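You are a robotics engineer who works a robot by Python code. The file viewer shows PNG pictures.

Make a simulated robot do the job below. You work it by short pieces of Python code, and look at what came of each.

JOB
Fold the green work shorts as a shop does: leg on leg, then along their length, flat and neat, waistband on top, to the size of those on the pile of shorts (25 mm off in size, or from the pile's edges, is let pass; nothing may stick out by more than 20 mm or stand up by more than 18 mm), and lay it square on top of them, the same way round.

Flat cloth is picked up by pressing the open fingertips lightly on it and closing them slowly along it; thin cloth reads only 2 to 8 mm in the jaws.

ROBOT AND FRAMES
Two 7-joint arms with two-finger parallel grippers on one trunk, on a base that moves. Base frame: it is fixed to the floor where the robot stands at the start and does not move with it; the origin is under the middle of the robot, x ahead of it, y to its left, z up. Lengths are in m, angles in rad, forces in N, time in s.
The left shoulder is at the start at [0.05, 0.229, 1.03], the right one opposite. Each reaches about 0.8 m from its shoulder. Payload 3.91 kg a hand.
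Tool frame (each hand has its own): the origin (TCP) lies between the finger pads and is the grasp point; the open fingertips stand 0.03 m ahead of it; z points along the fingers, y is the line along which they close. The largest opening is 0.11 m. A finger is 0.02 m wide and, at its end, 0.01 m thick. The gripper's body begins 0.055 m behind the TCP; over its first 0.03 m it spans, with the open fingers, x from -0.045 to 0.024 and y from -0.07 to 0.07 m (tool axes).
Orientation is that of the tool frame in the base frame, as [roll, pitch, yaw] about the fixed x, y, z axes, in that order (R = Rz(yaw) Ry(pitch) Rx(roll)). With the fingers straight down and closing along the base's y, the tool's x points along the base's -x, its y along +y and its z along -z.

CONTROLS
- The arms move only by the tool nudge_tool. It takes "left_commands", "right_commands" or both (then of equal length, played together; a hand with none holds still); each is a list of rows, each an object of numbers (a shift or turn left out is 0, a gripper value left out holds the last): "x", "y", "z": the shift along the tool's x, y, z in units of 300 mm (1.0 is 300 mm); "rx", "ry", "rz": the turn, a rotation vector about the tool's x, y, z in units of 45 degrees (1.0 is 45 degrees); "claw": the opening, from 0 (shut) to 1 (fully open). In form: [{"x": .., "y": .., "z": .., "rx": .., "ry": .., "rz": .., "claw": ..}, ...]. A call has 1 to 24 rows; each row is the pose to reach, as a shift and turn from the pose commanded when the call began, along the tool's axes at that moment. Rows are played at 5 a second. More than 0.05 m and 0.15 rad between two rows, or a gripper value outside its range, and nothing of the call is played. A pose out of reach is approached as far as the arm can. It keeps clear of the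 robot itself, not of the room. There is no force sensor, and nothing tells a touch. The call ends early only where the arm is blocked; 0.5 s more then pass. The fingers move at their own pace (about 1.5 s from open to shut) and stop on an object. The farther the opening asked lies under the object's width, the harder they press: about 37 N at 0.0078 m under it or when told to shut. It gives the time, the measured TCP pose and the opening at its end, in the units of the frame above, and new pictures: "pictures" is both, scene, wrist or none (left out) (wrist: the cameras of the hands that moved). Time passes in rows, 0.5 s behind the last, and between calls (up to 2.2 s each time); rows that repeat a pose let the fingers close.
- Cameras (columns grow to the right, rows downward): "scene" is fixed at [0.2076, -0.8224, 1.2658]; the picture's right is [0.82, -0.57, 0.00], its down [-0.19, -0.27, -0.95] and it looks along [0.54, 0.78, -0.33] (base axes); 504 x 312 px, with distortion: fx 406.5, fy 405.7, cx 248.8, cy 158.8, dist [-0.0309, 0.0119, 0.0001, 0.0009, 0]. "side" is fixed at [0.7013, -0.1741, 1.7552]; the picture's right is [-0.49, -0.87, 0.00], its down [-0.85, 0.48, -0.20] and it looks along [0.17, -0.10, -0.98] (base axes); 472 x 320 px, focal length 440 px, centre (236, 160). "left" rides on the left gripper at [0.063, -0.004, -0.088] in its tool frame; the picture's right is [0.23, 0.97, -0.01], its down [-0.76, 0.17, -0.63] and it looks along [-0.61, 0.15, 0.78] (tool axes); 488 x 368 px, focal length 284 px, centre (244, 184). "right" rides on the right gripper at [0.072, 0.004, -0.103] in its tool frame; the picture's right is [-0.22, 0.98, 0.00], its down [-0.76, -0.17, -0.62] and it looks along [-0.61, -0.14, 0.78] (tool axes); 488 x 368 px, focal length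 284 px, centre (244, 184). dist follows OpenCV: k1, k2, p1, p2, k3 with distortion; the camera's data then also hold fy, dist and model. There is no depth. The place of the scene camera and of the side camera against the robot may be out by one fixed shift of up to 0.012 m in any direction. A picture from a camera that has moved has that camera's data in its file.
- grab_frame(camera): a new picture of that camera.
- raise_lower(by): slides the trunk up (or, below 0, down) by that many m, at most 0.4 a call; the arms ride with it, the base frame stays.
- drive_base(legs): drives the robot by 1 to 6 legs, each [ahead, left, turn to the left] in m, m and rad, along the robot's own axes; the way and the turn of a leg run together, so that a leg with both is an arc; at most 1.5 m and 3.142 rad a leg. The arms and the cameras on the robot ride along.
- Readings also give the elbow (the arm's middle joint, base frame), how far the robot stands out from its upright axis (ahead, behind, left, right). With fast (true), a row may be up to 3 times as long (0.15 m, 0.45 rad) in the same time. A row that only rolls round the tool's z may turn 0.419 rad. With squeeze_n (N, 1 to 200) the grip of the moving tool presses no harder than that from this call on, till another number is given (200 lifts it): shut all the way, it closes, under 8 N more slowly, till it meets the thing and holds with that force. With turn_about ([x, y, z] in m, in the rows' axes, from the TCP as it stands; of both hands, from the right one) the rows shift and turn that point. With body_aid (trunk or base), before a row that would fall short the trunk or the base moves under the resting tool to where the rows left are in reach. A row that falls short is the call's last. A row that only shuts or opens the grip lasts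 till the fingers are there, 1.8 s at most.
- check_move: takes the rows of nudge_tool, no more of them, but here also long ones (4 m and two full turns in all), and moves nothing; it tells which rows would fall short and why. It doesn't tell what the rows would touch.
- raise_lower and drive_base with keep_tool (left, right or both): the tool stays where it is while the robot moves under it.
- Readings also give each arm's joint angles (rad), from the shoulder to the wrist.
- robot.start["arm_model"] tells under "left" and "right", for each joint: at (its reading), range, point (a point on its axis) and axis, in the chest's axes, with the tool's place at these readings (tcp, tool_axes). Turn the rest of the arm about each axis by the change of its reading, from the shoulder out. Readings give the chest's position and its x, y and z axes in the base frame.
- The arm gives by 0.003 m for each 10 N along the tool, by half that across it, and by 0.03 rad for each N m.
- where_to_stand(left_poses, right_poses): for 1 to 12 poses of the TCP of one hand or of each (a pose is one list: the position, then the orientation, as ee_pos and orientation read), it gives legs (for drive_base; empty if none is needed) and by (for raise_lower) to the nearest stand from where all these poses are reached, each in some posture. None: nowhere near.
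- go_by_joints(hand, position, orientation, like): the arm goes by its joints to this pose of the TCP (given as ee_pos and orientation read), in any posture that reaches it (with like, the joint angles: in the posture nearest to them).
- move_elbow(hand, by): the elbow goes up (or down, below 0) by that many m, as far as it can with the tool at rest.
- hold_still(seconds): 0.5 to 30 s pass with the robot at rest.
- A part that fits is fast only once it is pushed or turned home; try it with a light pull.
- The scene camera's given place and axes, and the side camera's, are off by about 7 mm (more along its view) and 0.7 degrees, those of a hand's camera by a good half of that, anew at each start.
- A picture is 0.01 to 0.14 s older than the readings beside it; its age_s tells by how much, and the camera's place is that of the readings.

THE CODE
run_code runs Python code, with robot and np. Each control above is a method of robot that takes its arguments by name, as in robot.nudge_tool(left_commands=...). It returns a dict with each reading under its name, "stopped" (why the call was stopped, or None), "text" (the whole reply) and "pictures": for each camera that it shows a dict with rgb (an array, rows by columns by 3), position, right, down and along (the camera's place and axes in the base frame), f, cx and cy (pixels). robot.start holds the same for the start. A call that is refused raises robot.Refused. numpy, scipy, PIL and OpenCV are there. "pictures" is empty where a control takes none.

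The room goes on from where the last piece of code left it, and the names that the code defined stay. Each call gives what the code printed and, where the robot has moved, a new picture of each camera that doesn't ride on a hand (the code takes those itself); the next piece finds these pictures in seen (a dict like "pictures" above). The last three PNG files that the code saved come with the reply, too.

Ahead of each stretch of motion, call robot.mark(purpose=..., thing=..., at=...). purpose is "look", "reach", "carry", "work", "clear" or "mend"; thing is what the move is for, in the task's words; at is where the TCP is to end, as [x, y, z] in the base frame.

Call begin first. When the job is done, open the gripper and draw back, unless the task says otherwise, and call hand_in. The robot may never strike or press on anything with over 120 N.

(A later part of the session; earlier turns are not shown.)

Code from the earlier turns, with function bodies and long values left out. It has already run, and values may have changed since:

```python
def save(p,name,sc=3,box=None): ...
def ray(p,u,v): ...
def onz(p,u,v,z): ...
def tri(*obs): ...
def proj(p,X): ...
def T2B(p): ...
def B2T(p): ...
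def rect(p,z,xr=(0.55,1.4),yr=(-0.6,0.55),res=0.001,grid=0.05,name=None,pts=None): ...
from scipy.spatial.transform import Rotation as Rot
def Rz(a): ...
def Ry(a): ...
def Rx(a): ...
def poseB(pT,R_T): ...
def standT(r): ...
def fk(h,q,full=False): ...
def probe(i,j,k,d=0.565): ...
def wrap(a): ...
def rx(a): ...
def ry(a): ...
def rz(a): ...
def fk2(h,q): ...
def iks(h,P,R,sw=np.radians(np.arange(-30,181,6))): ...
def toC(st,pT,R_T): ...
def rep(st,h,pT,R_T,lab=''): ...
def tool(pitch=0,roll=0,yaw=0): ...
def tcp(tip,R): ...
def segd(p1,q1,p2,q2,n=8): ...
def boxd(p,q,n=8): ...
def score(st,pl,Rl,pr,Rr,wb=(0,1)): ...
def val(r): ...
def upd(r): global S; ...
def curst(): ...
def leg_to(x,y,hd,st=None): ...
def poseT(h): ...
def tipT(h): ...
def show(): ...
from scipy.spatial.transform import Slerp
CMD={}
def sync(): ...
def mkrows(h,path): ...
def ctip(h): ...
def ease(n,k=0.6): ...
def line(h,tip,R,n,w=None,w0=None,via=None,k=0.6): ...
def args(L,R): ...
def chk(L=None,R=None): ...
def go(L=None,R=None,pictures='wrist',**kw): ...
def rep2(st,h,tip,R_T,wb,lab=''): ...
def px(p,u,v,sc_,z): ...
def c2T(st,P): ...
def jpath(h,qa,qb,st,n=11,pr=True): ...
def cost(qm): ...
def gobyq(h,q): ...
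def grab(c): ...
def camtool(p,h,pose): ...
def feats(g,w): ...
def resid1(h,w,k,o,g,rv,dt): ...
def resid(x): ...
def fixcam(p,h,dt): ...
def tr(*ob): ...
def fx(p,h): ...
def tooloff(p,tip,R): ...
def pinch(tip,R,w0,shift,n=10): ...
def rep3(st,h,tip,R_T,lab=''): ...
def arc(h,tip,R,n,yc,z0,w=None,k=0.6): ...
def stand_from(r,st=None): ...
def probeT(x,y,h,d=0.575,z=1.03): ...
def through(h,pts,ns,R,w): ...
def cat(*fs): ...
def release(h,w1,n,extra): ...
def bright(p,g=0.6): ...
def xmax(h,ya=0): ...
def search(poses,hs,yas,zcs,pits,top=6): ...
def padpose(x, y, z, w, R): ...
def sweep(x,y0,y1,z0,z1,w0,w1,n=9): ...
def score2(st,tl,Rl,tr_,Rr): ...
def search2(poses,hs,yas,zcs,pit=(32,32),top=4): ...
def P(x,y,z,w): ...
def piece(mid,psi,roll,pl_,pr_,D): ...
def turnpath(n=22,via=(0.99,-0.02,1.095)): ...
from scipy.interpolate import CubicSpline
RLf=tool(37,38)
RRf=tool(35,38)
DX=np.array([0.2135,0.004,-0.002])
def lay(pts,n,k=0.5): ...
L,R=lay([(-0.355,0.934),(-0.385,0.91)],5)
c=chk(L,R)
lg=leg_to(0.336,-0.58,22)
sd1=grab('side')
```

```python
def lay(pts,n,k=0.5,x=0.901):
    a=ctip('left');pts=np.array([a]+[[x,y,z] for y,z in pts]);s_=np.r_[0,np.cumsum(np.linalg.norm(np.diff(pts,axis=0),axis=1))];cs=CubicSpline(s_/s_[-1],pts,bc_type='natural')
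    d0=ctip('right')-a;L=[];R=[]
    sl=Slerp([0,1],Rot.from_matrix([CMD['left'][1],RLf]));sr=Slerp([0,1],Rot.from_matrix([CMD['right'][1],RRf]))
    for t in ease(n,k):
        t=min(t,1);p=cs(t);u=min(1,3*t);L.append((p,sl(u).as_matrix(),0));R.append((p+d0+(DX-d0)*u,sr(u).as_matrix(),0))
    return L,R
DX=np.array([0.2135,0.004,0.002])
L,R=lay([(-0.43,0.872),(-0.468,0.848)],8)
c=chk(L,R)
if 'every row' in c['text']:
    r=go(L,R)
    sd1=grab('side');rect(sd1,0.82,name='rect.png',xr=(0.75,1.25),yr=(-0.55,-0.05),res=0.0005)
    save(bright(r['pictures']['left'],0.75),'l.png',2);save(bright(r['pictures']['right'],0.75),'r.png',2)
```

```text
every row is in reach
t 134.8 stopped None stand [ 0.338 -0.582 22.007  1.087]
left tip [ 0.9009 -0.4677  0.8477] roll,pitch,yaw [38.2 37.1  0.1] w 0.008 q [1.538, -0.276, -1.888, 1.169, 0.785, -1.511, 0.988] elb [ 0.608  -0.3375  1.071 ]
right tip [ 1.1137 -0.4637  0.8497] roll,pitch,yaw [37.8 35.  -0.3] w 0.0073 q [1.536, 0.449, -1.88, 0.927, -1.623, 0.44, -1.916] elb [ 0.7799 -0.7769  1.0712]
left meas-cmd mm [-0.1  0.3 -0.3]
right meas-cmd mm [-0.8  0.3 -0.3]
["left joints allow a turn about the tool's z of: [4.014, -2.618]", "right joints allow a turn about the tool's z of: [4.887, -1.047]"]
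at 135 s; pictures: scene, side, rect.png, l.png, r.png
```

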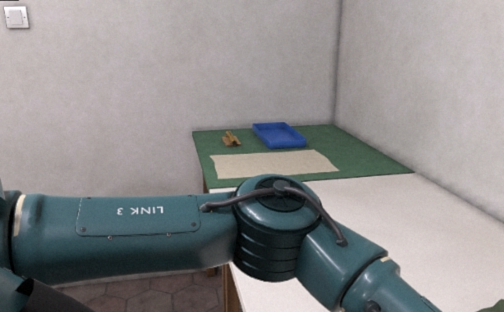

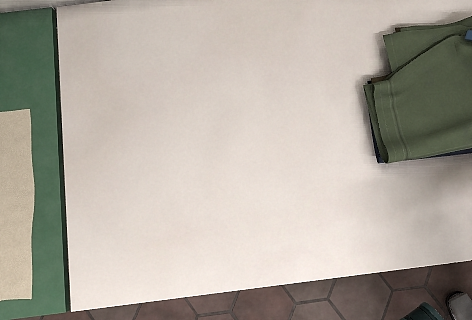

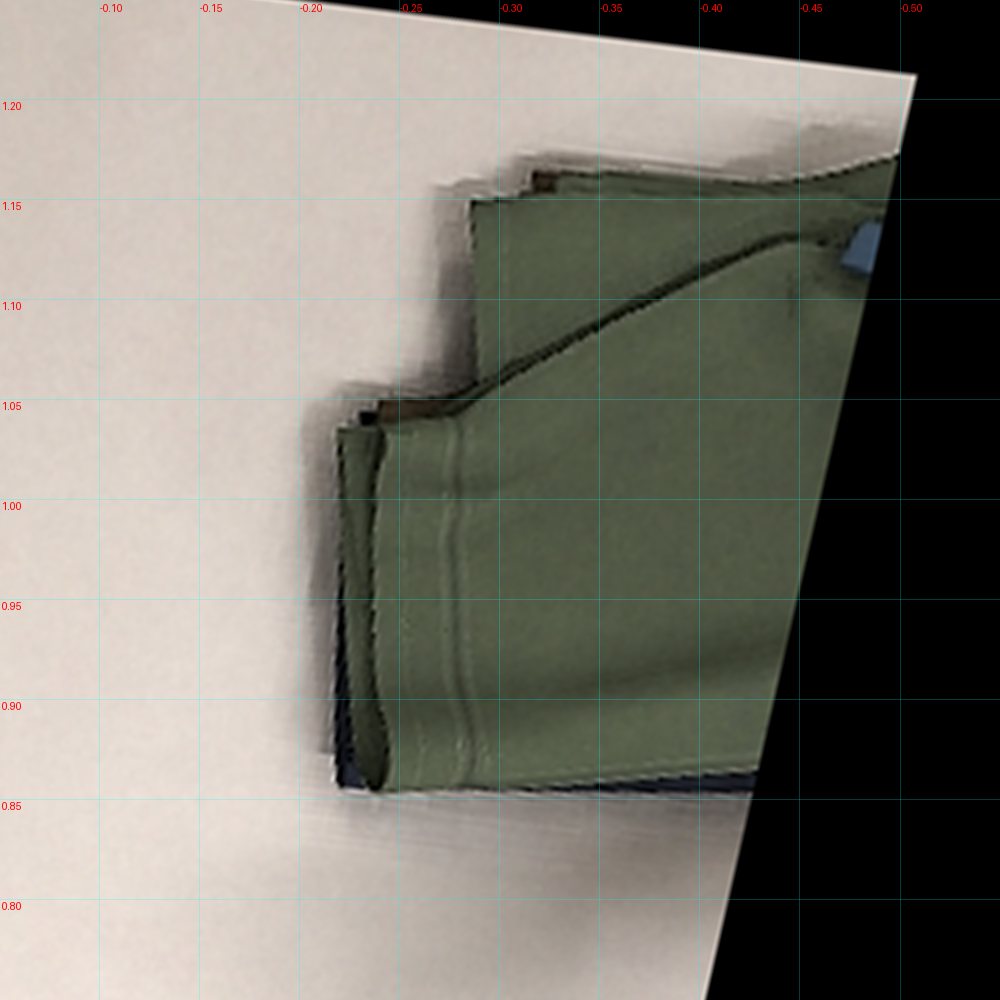

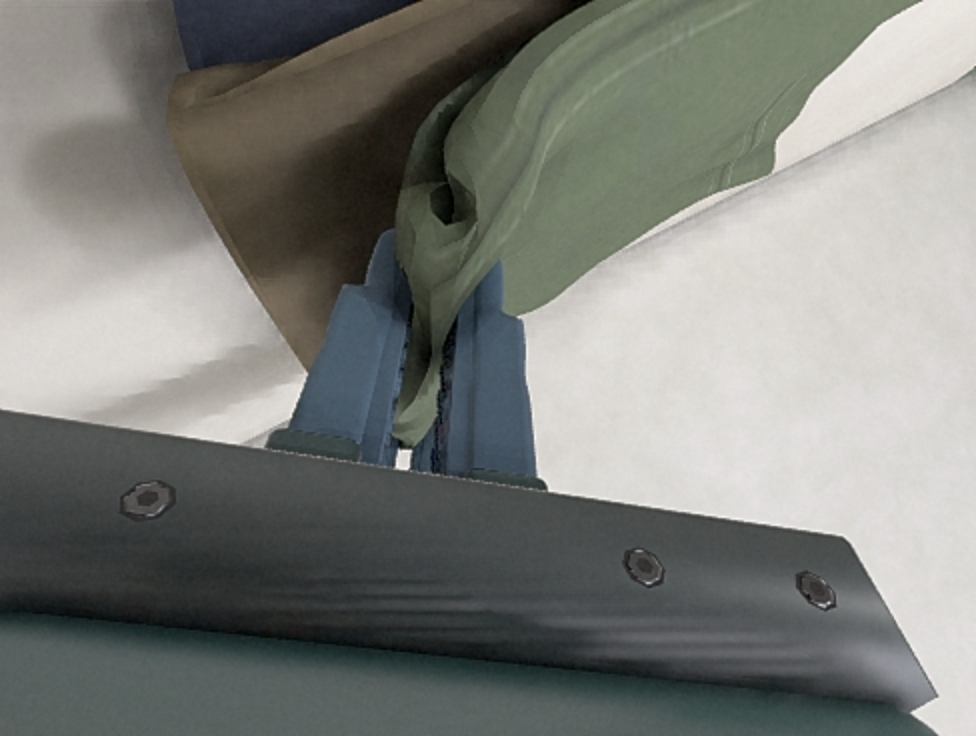

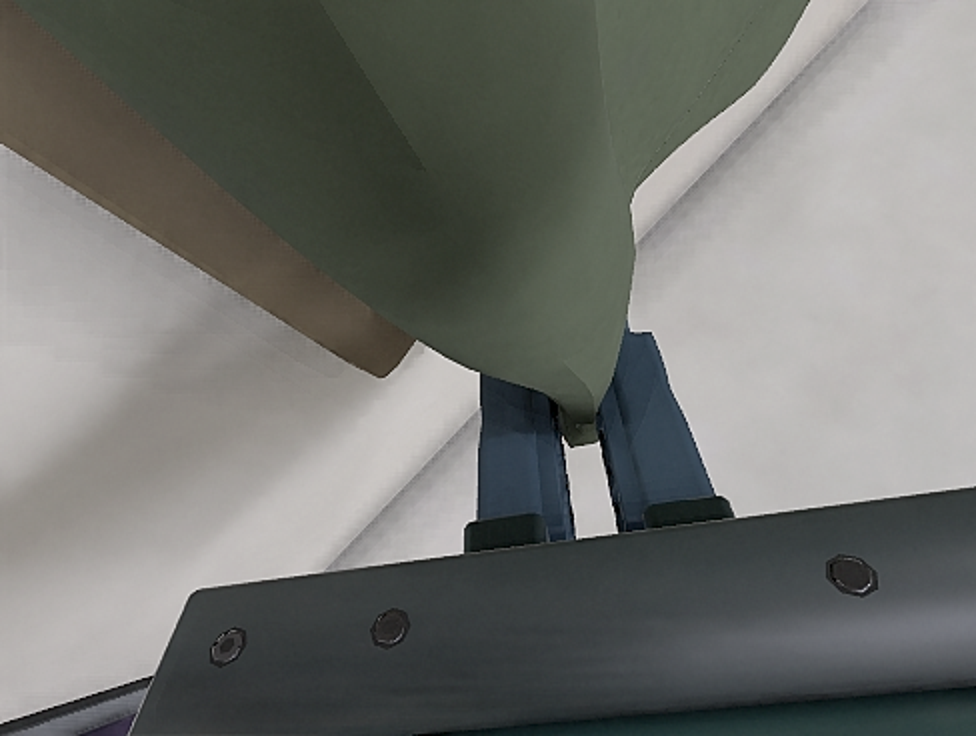

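```python
DX=np.array([0.2135,0.002,0.003])
L,R=lay([(-0.475,0.841),(-0.481,0.835)],4)
def letgo(P,pitch,n=6,w1=0.055,roll1=26):
    tip0=P[-1][0];R0_=P[-1][1];w0=0.008;out=[]
    low0=tip0-R0_[:,1]*w0/2
    for t in np.arange(1,n+1)/n:
        R=tool(pitch,38+(roll1-38)*t);w=w0+(w1-w0)*t
        low=low0+np.array([0,-0.05*t,0.006*t]);out.append((low+R[:,1]*w/2,R,w))
    return out
L+=letgo(L,37);R+=letgo(R,35)
print(L[-1][0],R[-1][0])
c=chk(L,R)
if 'every row' in c['text']:
    r=go(L,R);E1=r['pictures']
    sd1=grab('side');rect(sd1,0.82,name='rect.png',xr=(0.75,1.25),yr=(-0.55,-0.05),res=0.0005)
    save(bright(r['pictures']['left'],0.75),'l.png',2.5);save(bright(r['pictures']['right'],0.75),'r.png',2.5)
```

```text
[ 0.901  -0.5094  0.8506] [ 1.1145 -0.5074  0.8536]
every row is in reach
t 138.2 stopped None stand [ 0.338 -0.582 22.007  1.087]
left tip [ 0.9007 -0.5089  0.8509] roll,pitch,yaw [26.1 37.1  0.2] w 0.0549 q [1.524, -0.279, -1.789, 1.169, 0.829, -1.438, 1.052] elb [ 0.6082 -0.3381  1.069 ]
right tip [ 1.1132 -0.5068  0.8529] roll,pitch,yaw [25.8 34.9 -0.2] w 0.0549 q [1.614, 0.487, -1.948, 0.988, -1.677, 0.604, -1.936] elb [ 0.7799 -0.7899  1.0918]
left meas-cmd mm [-0.3  0.6  0.3]
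right meas-cmd mm [-1.3  0.6 -0.7]
["left joints allow a turn about the tool's z of: [4.189, -2.443]", "right joints allow a turn about the tool's z of: [5.061, -1.047]"]
at 138 s; pictures: scene, side, rect.png, l.png, r.png
```

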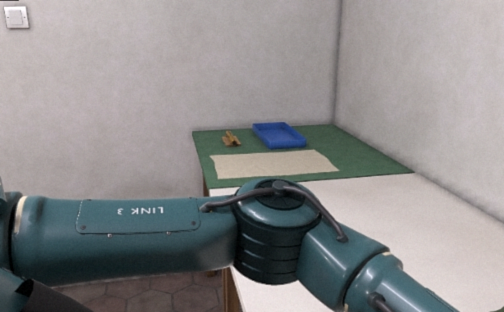

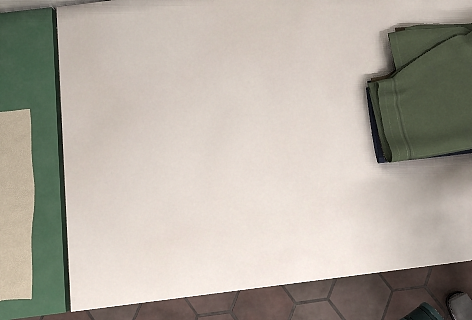

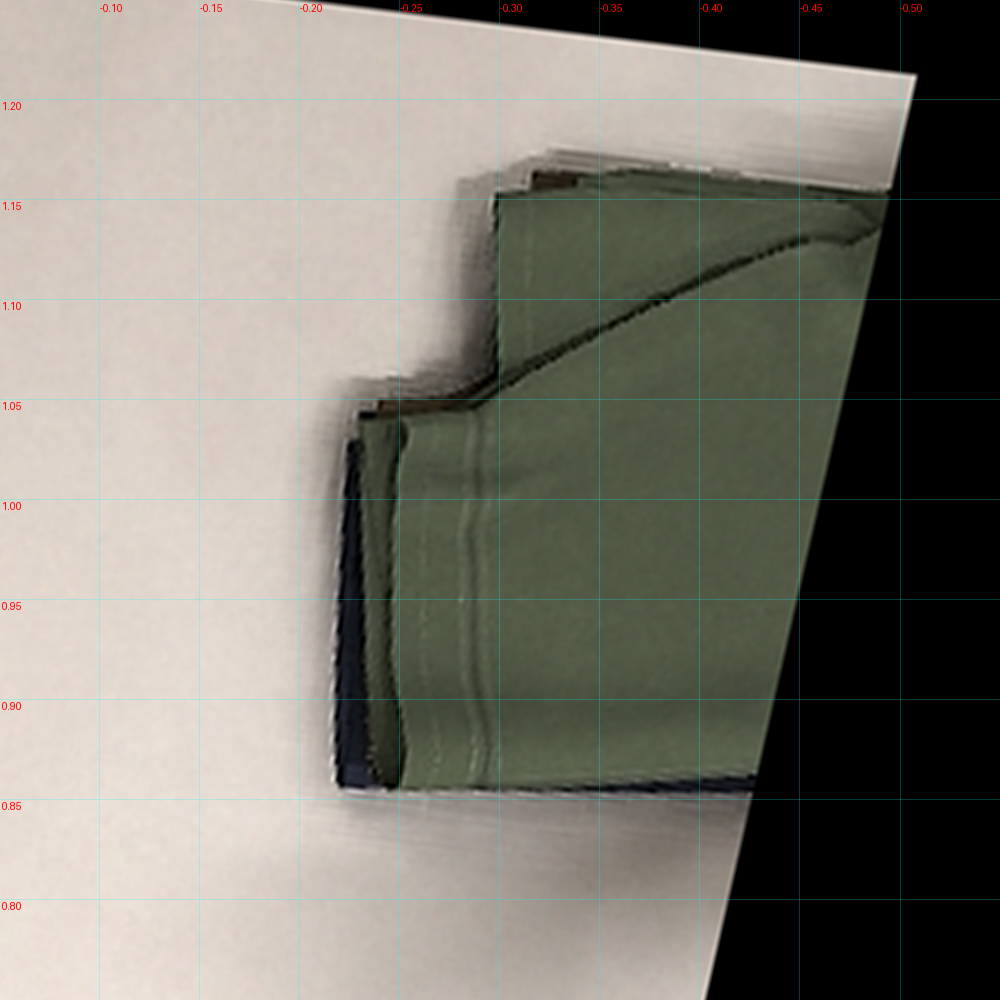

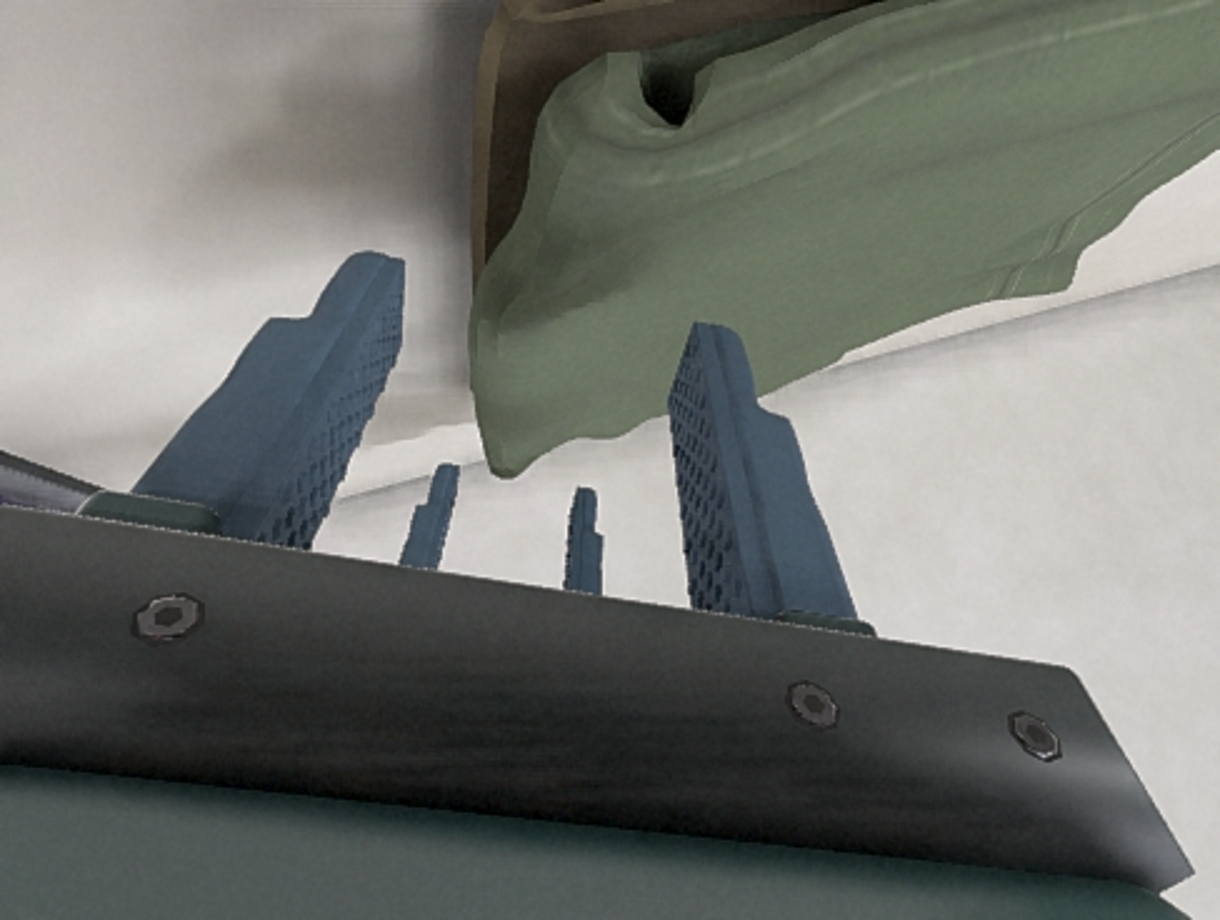

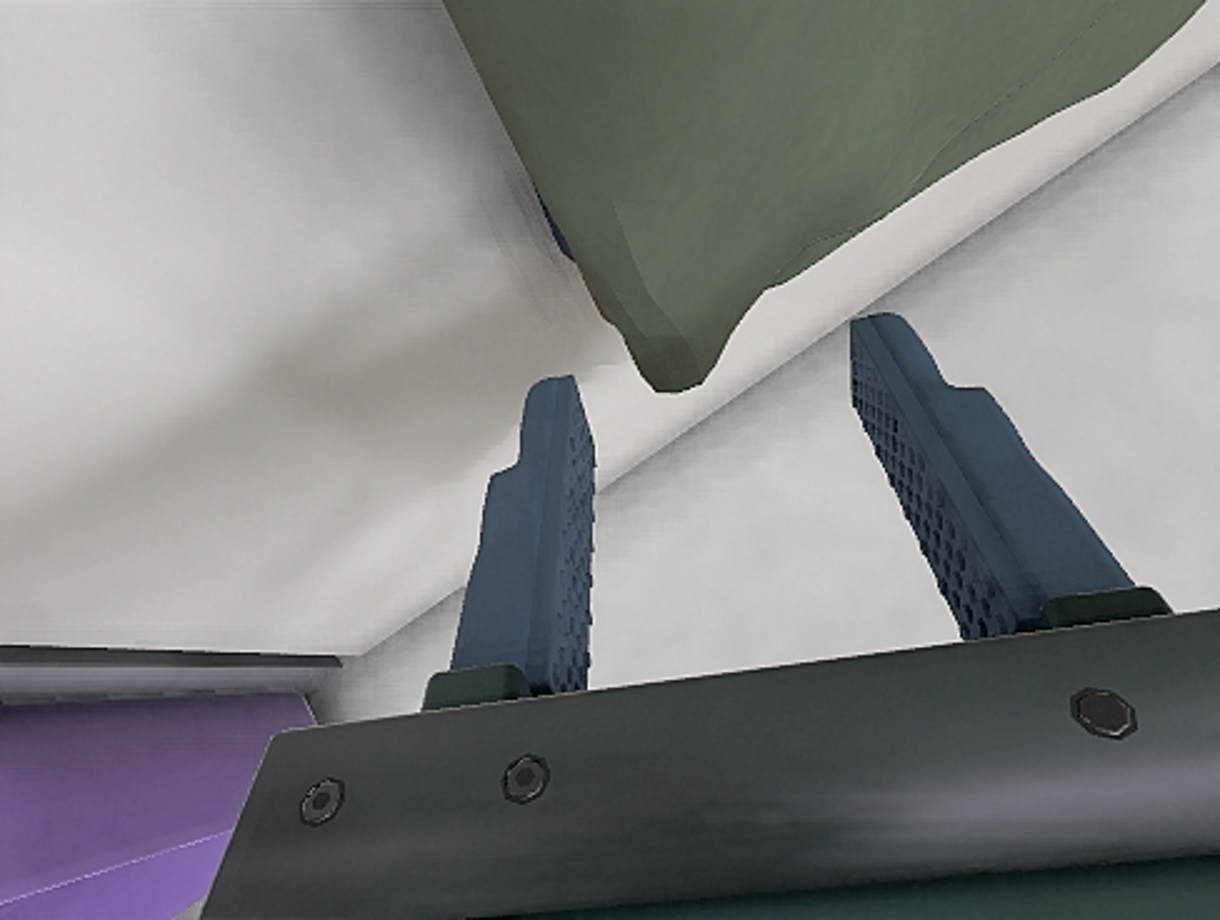

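```python
e1l,e1r=fx(E1['left'],'left'),fx(E1['right'],'right')
print('far apex',tr((e1l,505,477,2.5),(e1r,680,392,2.5)))
for h,p,pts in [('left',e1l,[(545,115),(490,320),(620,175),(680,125),(820,110),(505,477)]),('right',e1r,[(680,392),(640,250),(765,290),(580,262)])]:
    for u,v in pts:
        o,d=ray(p,(u+.5)/2.5-.5,(v+.5)/2.5-.5);o=B2T(o);d=B2T(d)
        xs=(0.865,0.885,0.91,0.95) if h=='left' else (1.08,1.11,1.14)
        print(h,(u,v),[np.round(o+d*(x-o[0])/d[0],3) for x in xs])
print('waist far top corner',tr((e1l,1071,289,2.5),(sd1,377,81.5,1)))
save(sd1,'side.png',7,(350,10,472,175))
```

```text
far apex (array([ 1.1965, -0.498 ,  0.8191]), [0.0033, 0.0033])
left (545, 115) [array([ 0.865, -0.505,  0.827]), array([ 0.885, -0.499,  0.812]), array([ 0.91 , -0.491,  0.793]), array([ 0.95 , -0.477,  0.763])]
left (490, 320) [array([ 0.865, -0.524,  0.86 ]), array([ 0.885, -0.521,  0.851]), array([ 0.91 , -0.517,  0.84 ]), array([ 0.95 , -0.511,  0.823])]
left (620, 175) [array([ 0.865, -0.497,  0.84 ]), array([ 0.885, -0.488,  0.828]), array([ 0.91 , -0.478,  0.812]), array([ 0.95 , -0.461,  0.787])]
left (680, 125) [array([ 0.865, -0.484,  0.833]), array([ 0.885, -0.472,  0.819]), array([ 0.91 , -0.459,  0.802]), array([ 0.95 , -0.436,  0.774])]
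left (820, 110) [array([ 0.865, -0.457,  0.834]), array([ 0.885, -0.44 ,  0.821]), array([ 0.91 , -0.42 ,  0.804]), array([ 0.95 , -0.387,  0.776])]
left (505, 477) [array([ 0.865, -0.528,  0.883]), array([ 0.885, -0.526,  0.879]), array([ 0.91 , -0.524,  0.874]), array([ 0.95 , -0.52 ,  0.867])]
right (680, 392) [array([ 1.08 , -0.518,  0.862]), array([ 1.11 , -0.514,  0.851]), array([ 1.14 , -0.51 ,  0.839])]
right (640, 250) [array([ 1.08 , -0.509,  0.835]), array([ 1.11 , -0.502,  0.817]), array([ 1.14 , -0.494,  0.798])]
right (765, 290) [array([ 1.08 , -0.496,  0.855]), array([ 1.11 , -0.486,  0.842]), array([ 1.14 , -0.476,  0.83 ])]
right (580, 262) [array([ 1.08 , -0.518,  0.83 ]), array([ 1.11 , -0.514,  0.81 ]), array([ 1.14 , -0.51 ,  0.791])]
waist far top corner (array([ 1.0275, -0.24  ,  0.8406]), [0.0058, 0.0058])
at 138 s; pictures: side.png
```

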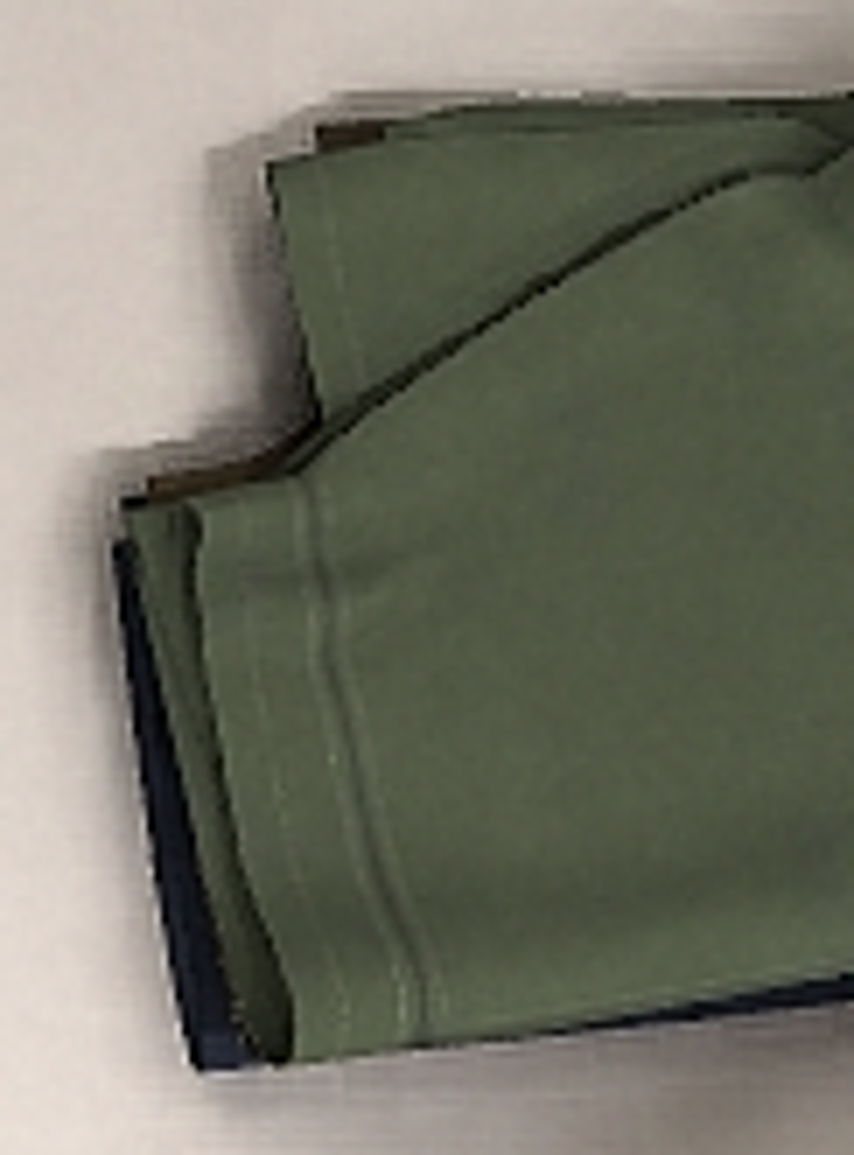

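```python
RpL=tool(33,10);RpR=tool(35,22)
tl=np.array([0.886,-0.494,0.826]);tr_=np.array([1.128,-0.496,0.829])
print(score2(curst(),tl,RpL,tr_,RpR))
robot.mark(purpose='work',thing='folded green work shorts, pat the ends of the fold flat',at=list(map(float,T2B(tcp(tr_,RpR)))))
L=cat(lambda:('left',line('left',[0.888,-0.503,0.878],RpL,2,w=0.045,w0=0.055,k=0.2)),lambda:('left',line('left',[0.886,-0.49,0.868],RpL,4,w=0.004,w0=0.045,k=0.2)),lambda:('left',line('left',tl,RpL,5,w=0.004,k=0.9)))
R=cat(lambda:('right',line('right',[1.118,-0.503,0.882],RpR,2,w=0.045,w0=0.055,k=0.2)),lambda:('right',line('right',[1.126,-0.487,0.872],RpR,4,w=0.004,w0=0.045,k=0.2)),lambda:('right',line('right',tr_,RpR,5,w=0.004,k=0.9)))
c=chk(L,R)
```

```text
{'dl': np.float64(0.505), 'dr': np.float64(0.58), 'ml': np.float64(0.32), 'mr': np.float64(0.78), 'cl': np.float64(0.178), 'cb': 0.2}
every row is in reach
at 138 s; pictures: scene, side
```

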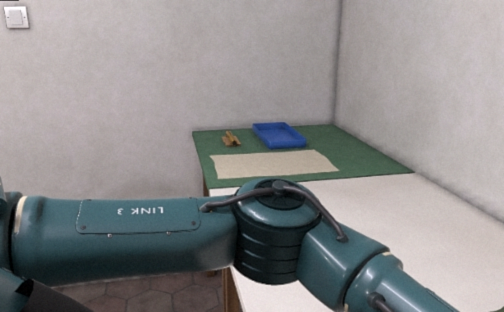

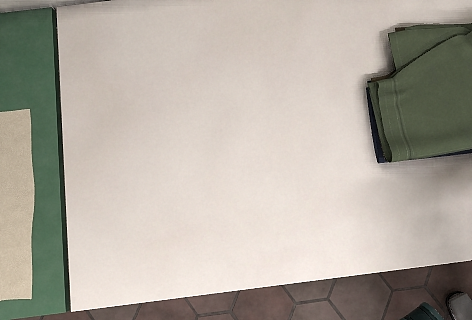

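```python
r=go(L,R);E2=r['pictures']
save(bright(r['pictures']['left'],0.75),'l.png',2.5);save(bright(r['pictures']['right'],0.75),'r.png',2.5)
```

```text
t 141.1 stopped None stand [ 0.337 -0.583 22.007  1.087]
left tip [ 0.8857 -0.4944  0.8269] roll,pitch,yaw [ 9.9 33.2 -0.1] w 0.0038 q [1.452, -0.084, -1.686, 1.328, 0.881, -1.311, 1.107] elb [ 0.5984 -0.2797  1.0491]
right tip [ 1.1277 -0.4951  0.8302] roll,pitch,yaw [21.9 35.3 -0.1] w 0.0038 q [1.545, 0.361, -1.929, 0.778, -1.639, 0.634, -2.053] elb [ 0.7788 -0.7504  1.072 ]
left meas-cmd mm [-0.3 -0.4  0.9]
right meas-cmd mm [-0.3  0.9  1.2]
["left joints allow a turn about the tool's z of: [4.363, -2.443]", "right joints allow a turn about the tool's z of: [5.061, -0.873]"]
at 141 s; pictures: scene, side, l.png, r.png
```

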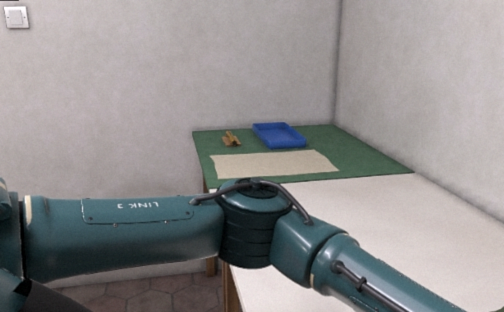

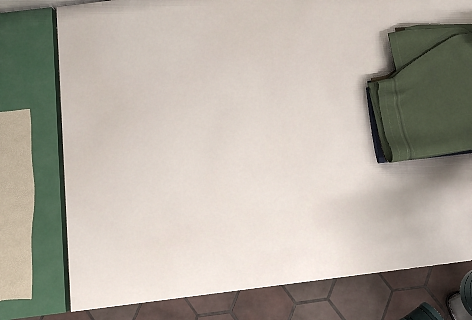

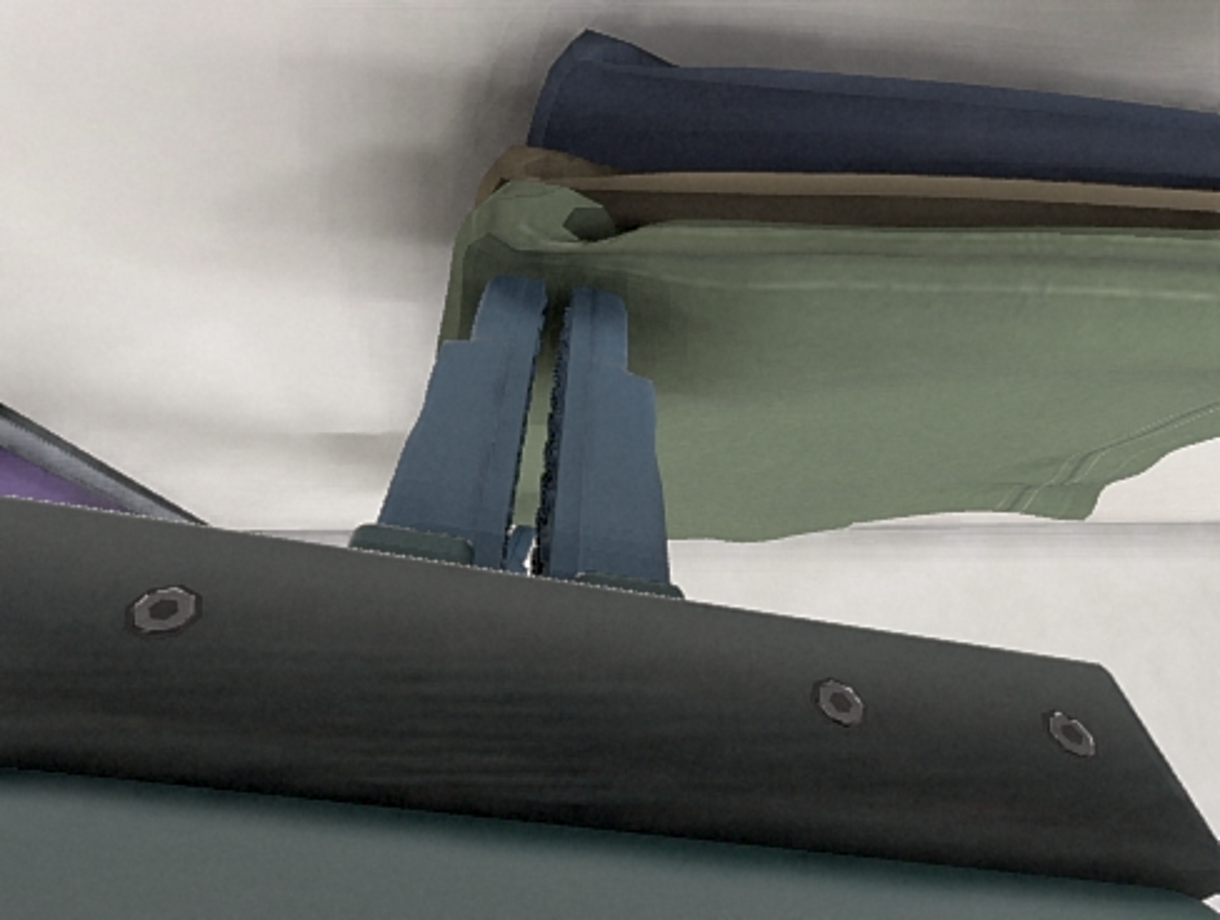

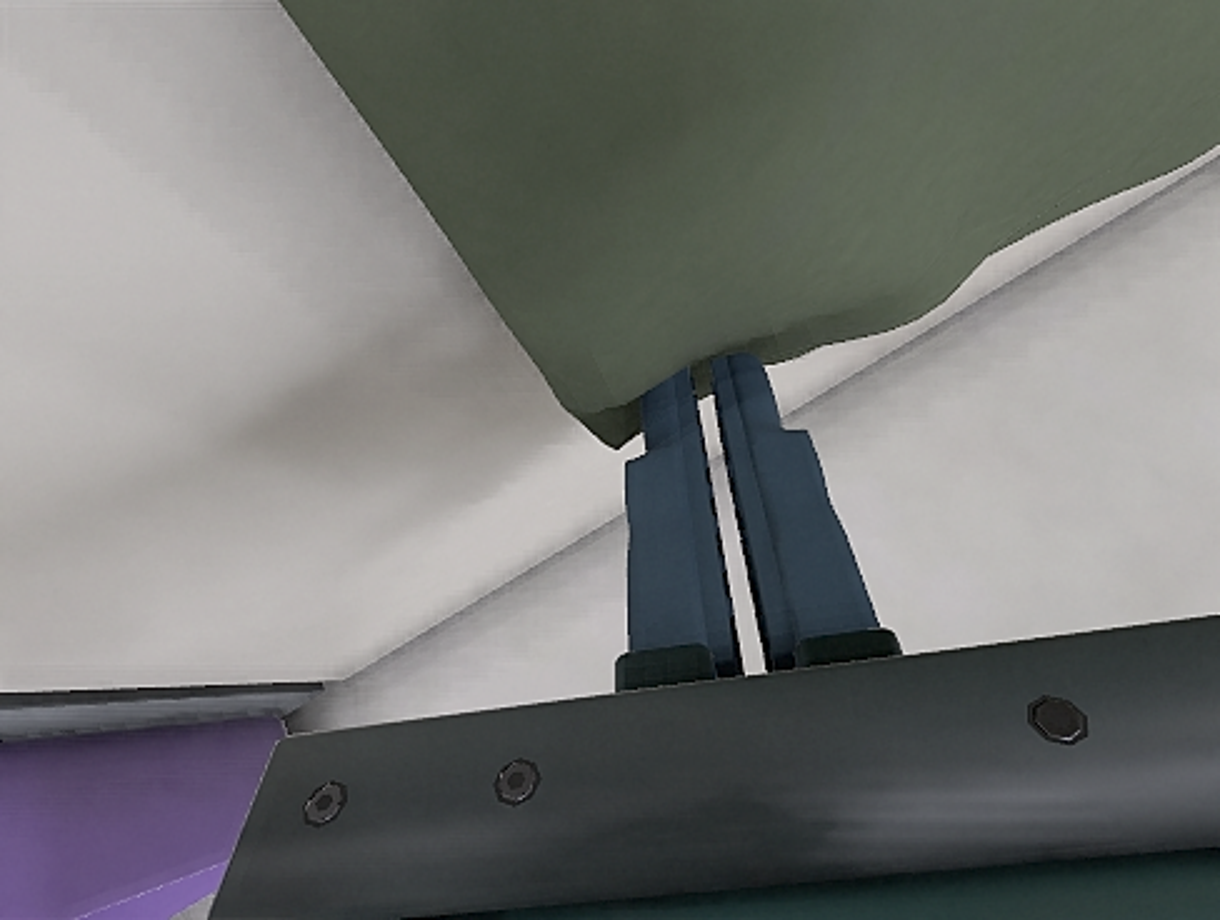

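```python
print(CMD)
print(ctip('left'),ctip('right'),tipT('left'),tipT('right'))
s=grab('scene'); save(s,'scene.png',3)
s2=grab('side'); save(s2,'side.png',3)
```

```text
{'left': (array([ 0.8697, -0.4984,  0.8508]), array([[-0.8387,  0.    ,  0.5446],
       [ 0.0946,  0.9848,  0.1456],
       [-0.5364,  0.1736, -0.8259]])), 'right': (array([ 1.1108, -0.5052,  0.8518]), array([[-0.8192,  0.    ,  0.5736],
       [ 0.2149,  0.9272,  0.3069],
       [-0.5318,  0.3746, -0.7595]]))}
[ 0.886 -0.494  0.826] [ 1.128 -0.496  0.829] [ 0.8857 -0.4944  0.8269] [ 1.1277 -0.4951  0.8302]
at 141 s; pictures: scene.png, side.png
```

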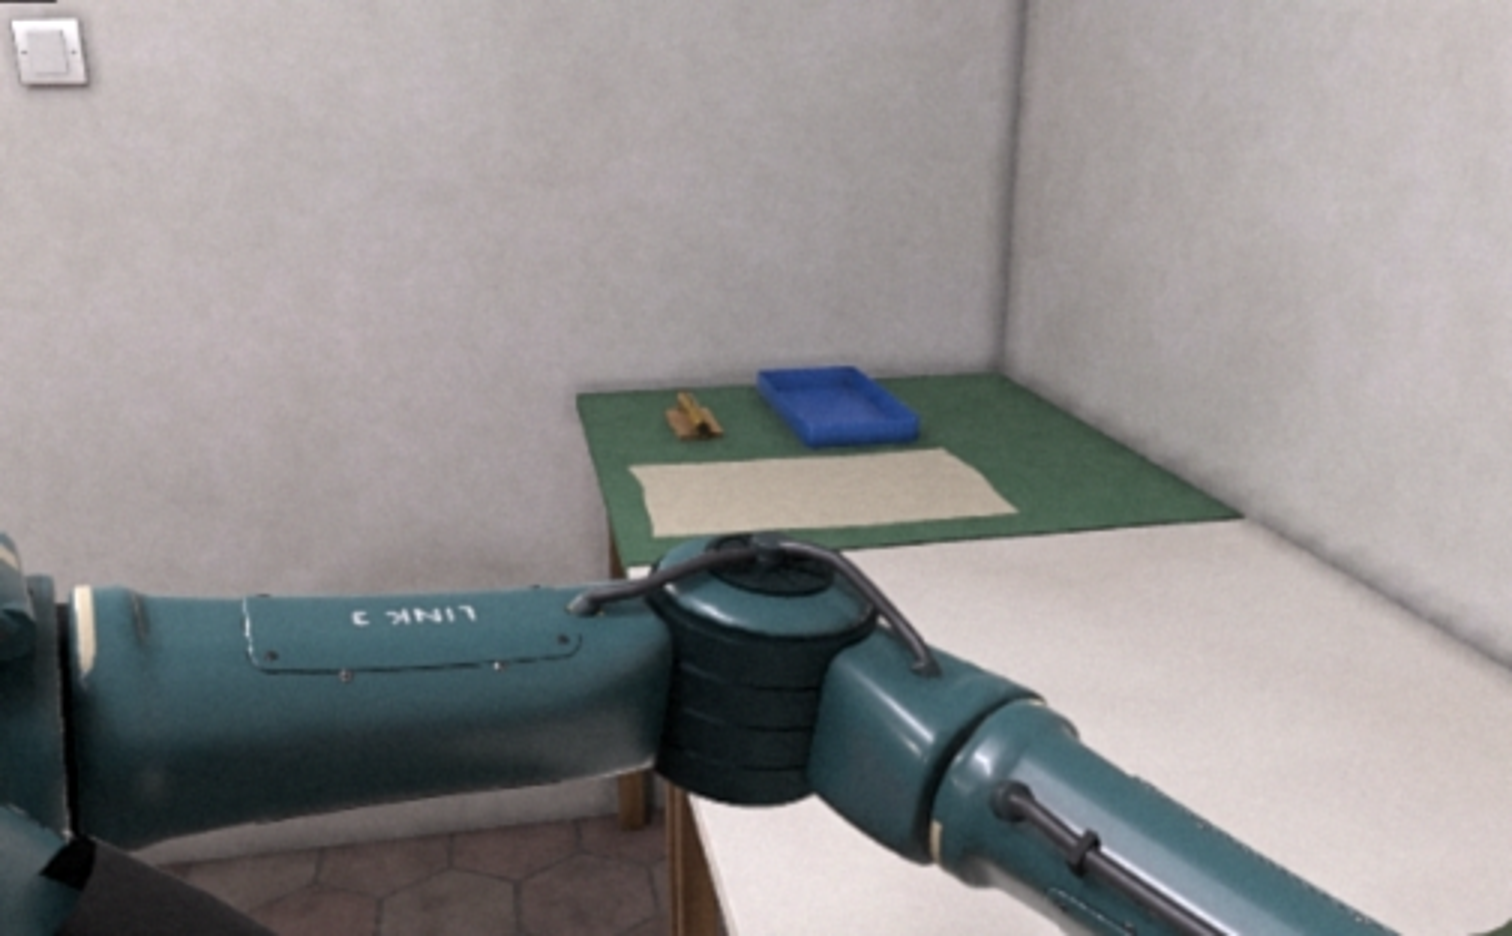

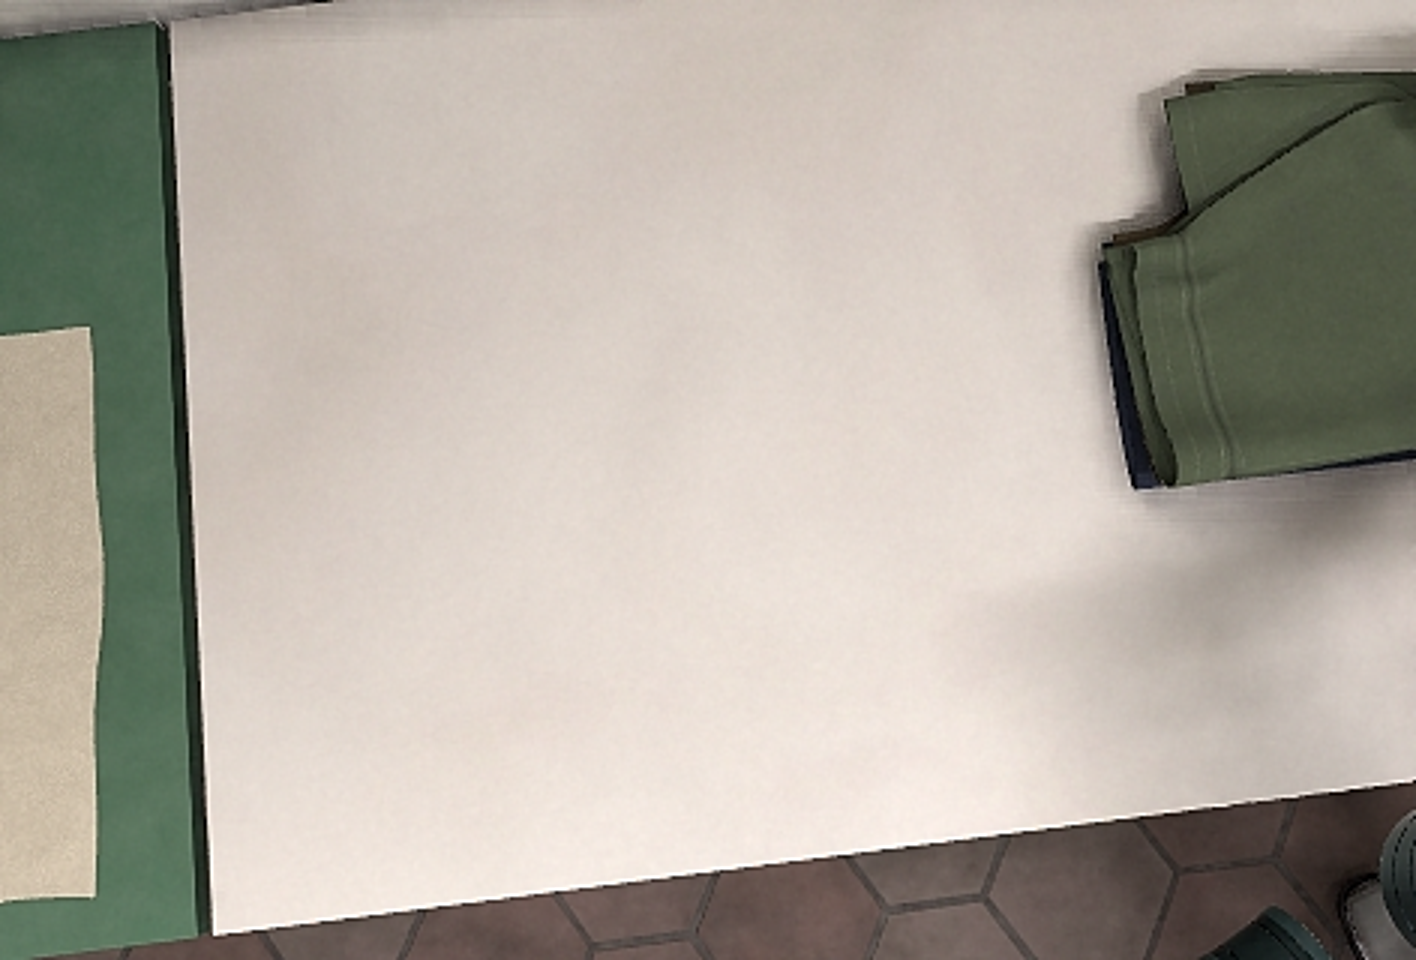

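```python
F0={h:grab(h) for h in ('left','right')}
save(bright(F0['left'],1.6),'l.png',3);save(bright(F0['right'],1.6),'r.png',3)
for h in F0: print(h,B2T(F0[h]['position']))
```

```text
left [ 0.7619 -0.5076  0.8915]
right [ 0.9755 -0.5151  0.8865]
at 141 s; pictures: l.png, r.png
```

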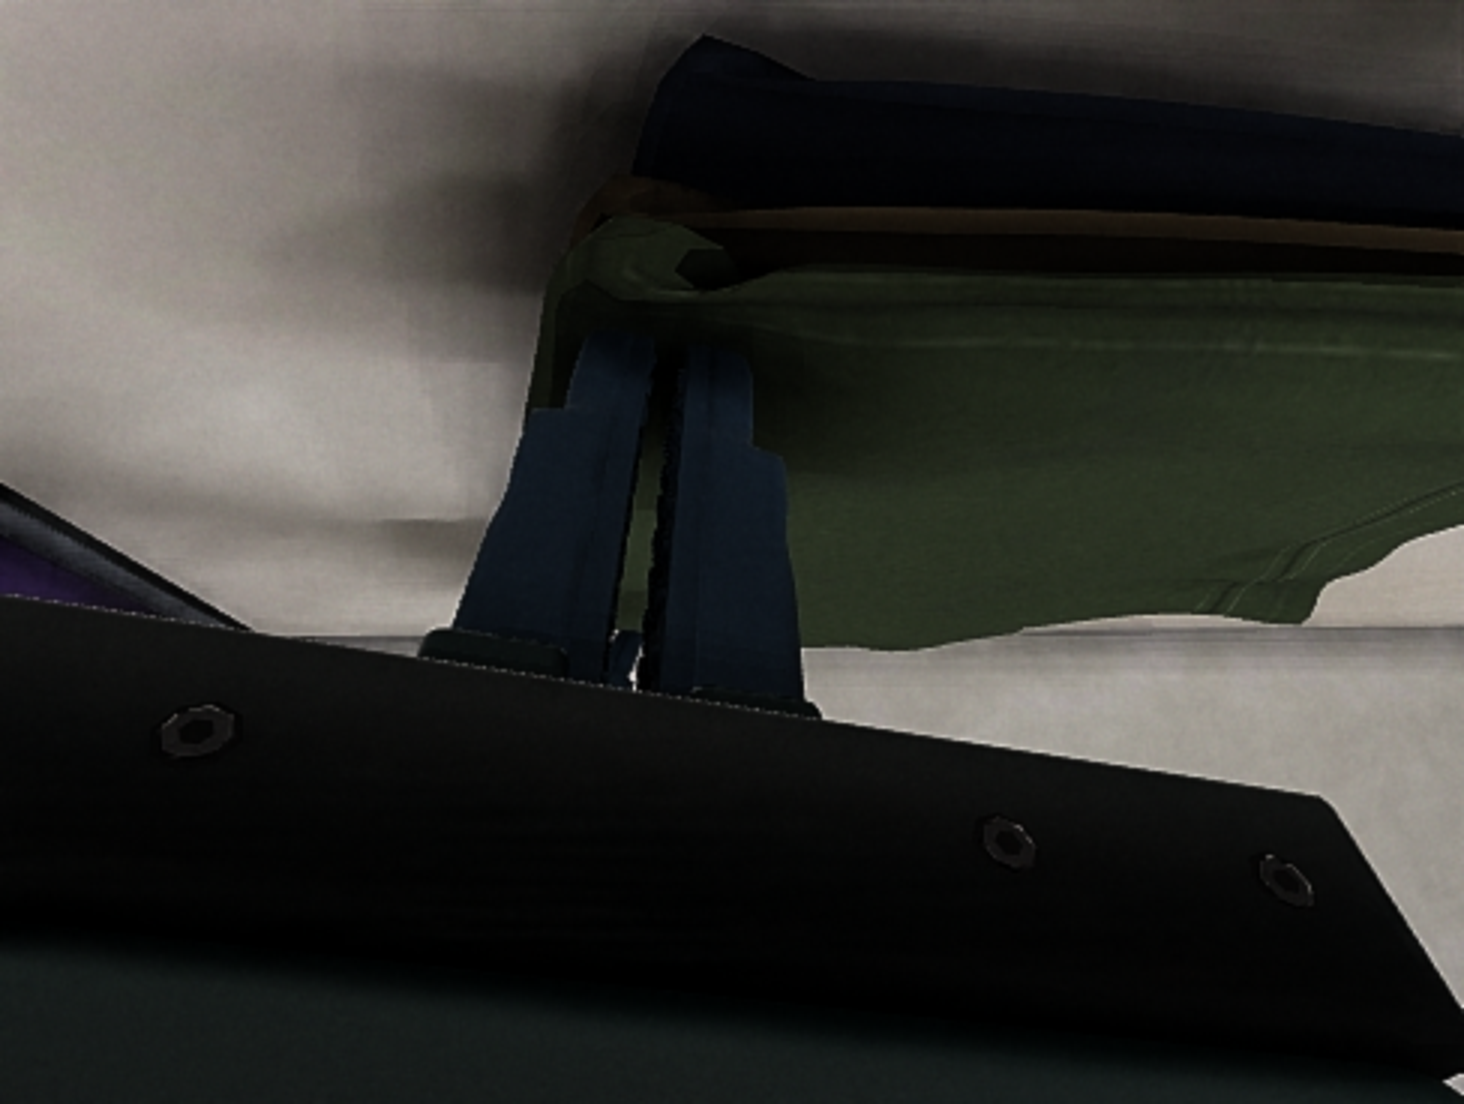

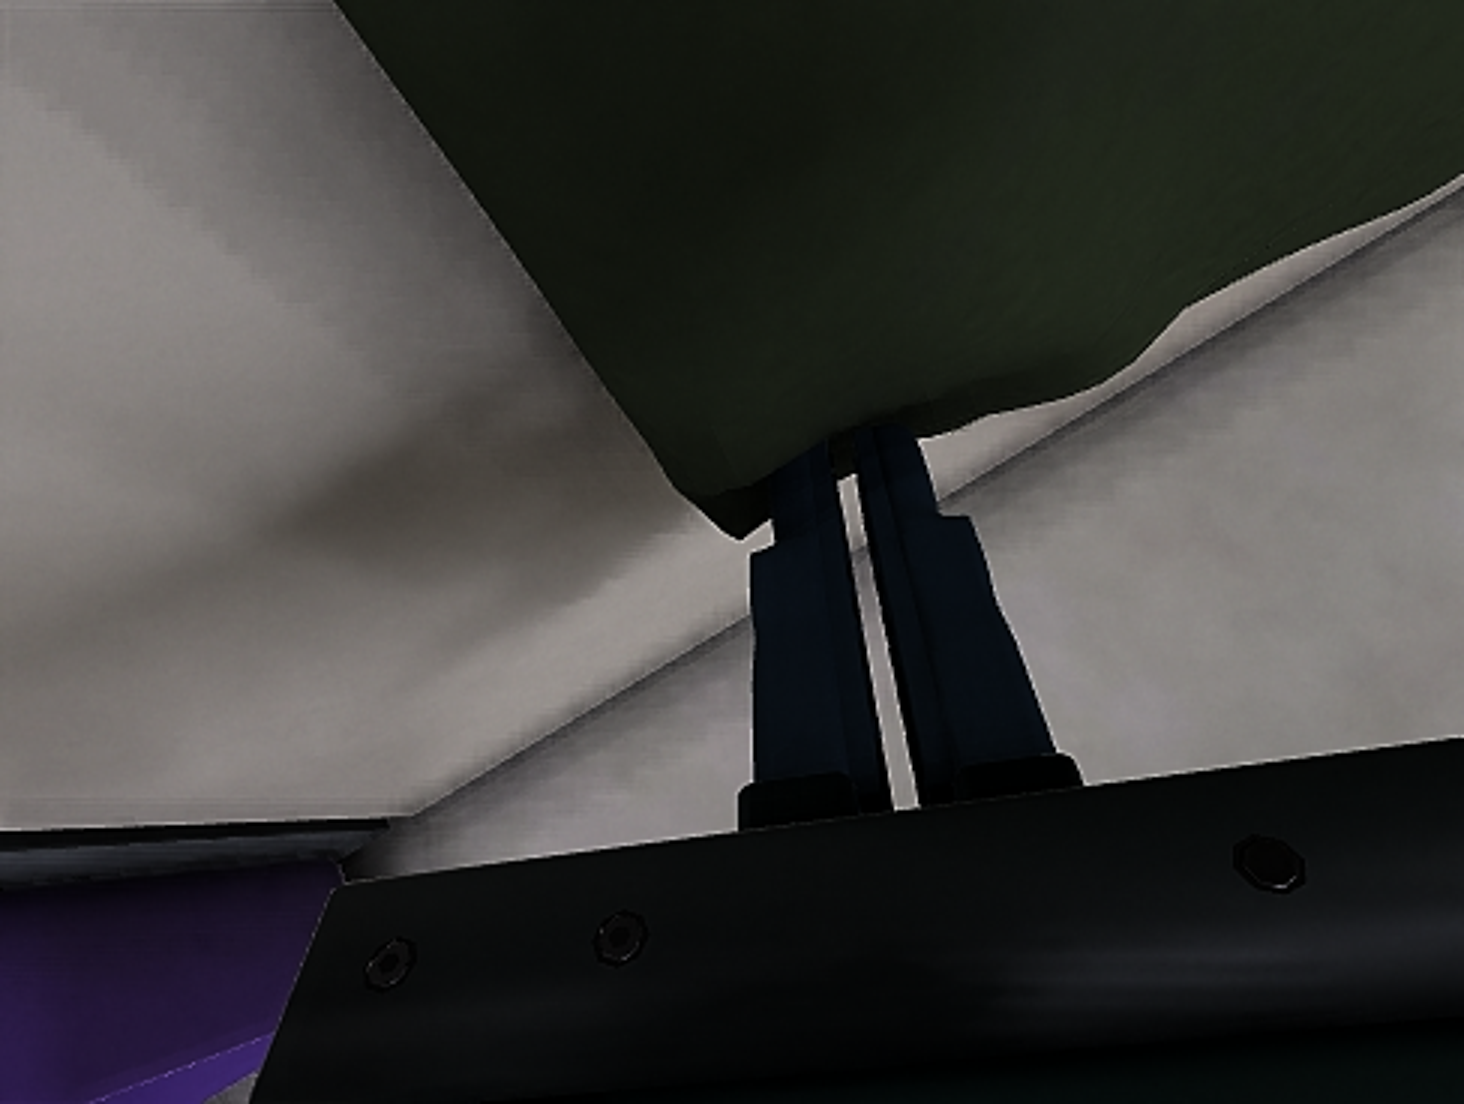

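```python
L=cat(lambda:('left',line('left',(0.886,-0.494,0.8225),RpL,2)),lambda:('left',line('left',(0.886,-0.494,0.8225),RpL,1)),lambda:('left',line('left',(0.880,-0.494,0.885),RpL,5)))
Rr=cat(lambda:('right',line('right',(1.128,-0.496,0.8255),RpR,2)),lambda:('right',line('right',(1.128,-0.496,0.8255),RpR,1)),lambda:('right',line('right',(1.120,-0.498,0.888),RpR,5)))
chk(L,Rr)
```

```text
every row is in reach
at 141 s; pictures: scene, side
```

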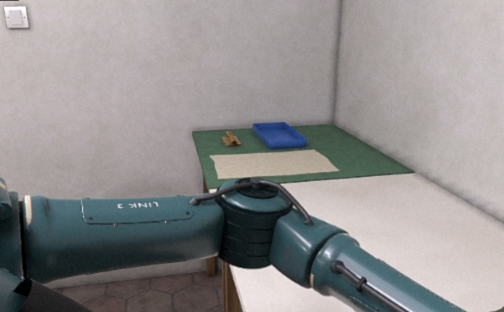

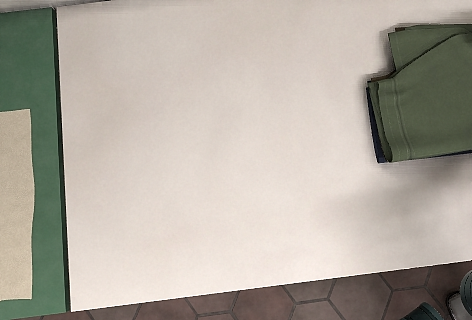

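```python
robot.mark(purpose='work',thing='green work shorts: pat the cross fold flat',at=list(map(float,T2B(tcp((0.880,-0.494,0.885),RpL)))))
r=go(L,Rr)
E3={h:r['pictures'][h] for h in ('left','right')}
save(bright(E3['left'],1.8),'l.png',3);save(bright(E3['right'],1.8),'r.png',3)
```

```text
t 143.2 stopped None stand [ 0.338 -0.583 22.007  1.087]
left tip [ 0.8799 -0.4943  0.8855] roll,pitch,yaw [ 9.9 33.  -0.1] w 0.0038 q [1.553, -0.063, -1.611, 1.391, 0.974, -1.4, 1.08] elb [ 0.5987 -0.273   1.0799]
right tip [ 1.1187 -0.4976  0.8869] roll,pitch,yaw [21.5 35.1 -0.3] w 0.0038 q [1.665, 0.424, -1.925, 0.918, -1.651, 0.733, -2.0] elb [ 0.7805 -0.7701  1.1071]
left meas-cmd mm [-0.1 -0.3  0.5]
right meas-cmd mm [-1.3  0.4 -1.1]
["left joints allow a turn about the tool's z of: [4.189, -2.443]", "right joints allow a turn about the tool's z of: [5.061, -0.873]"]
at 143 s; pictures: scene, side, l.png, r.png
```

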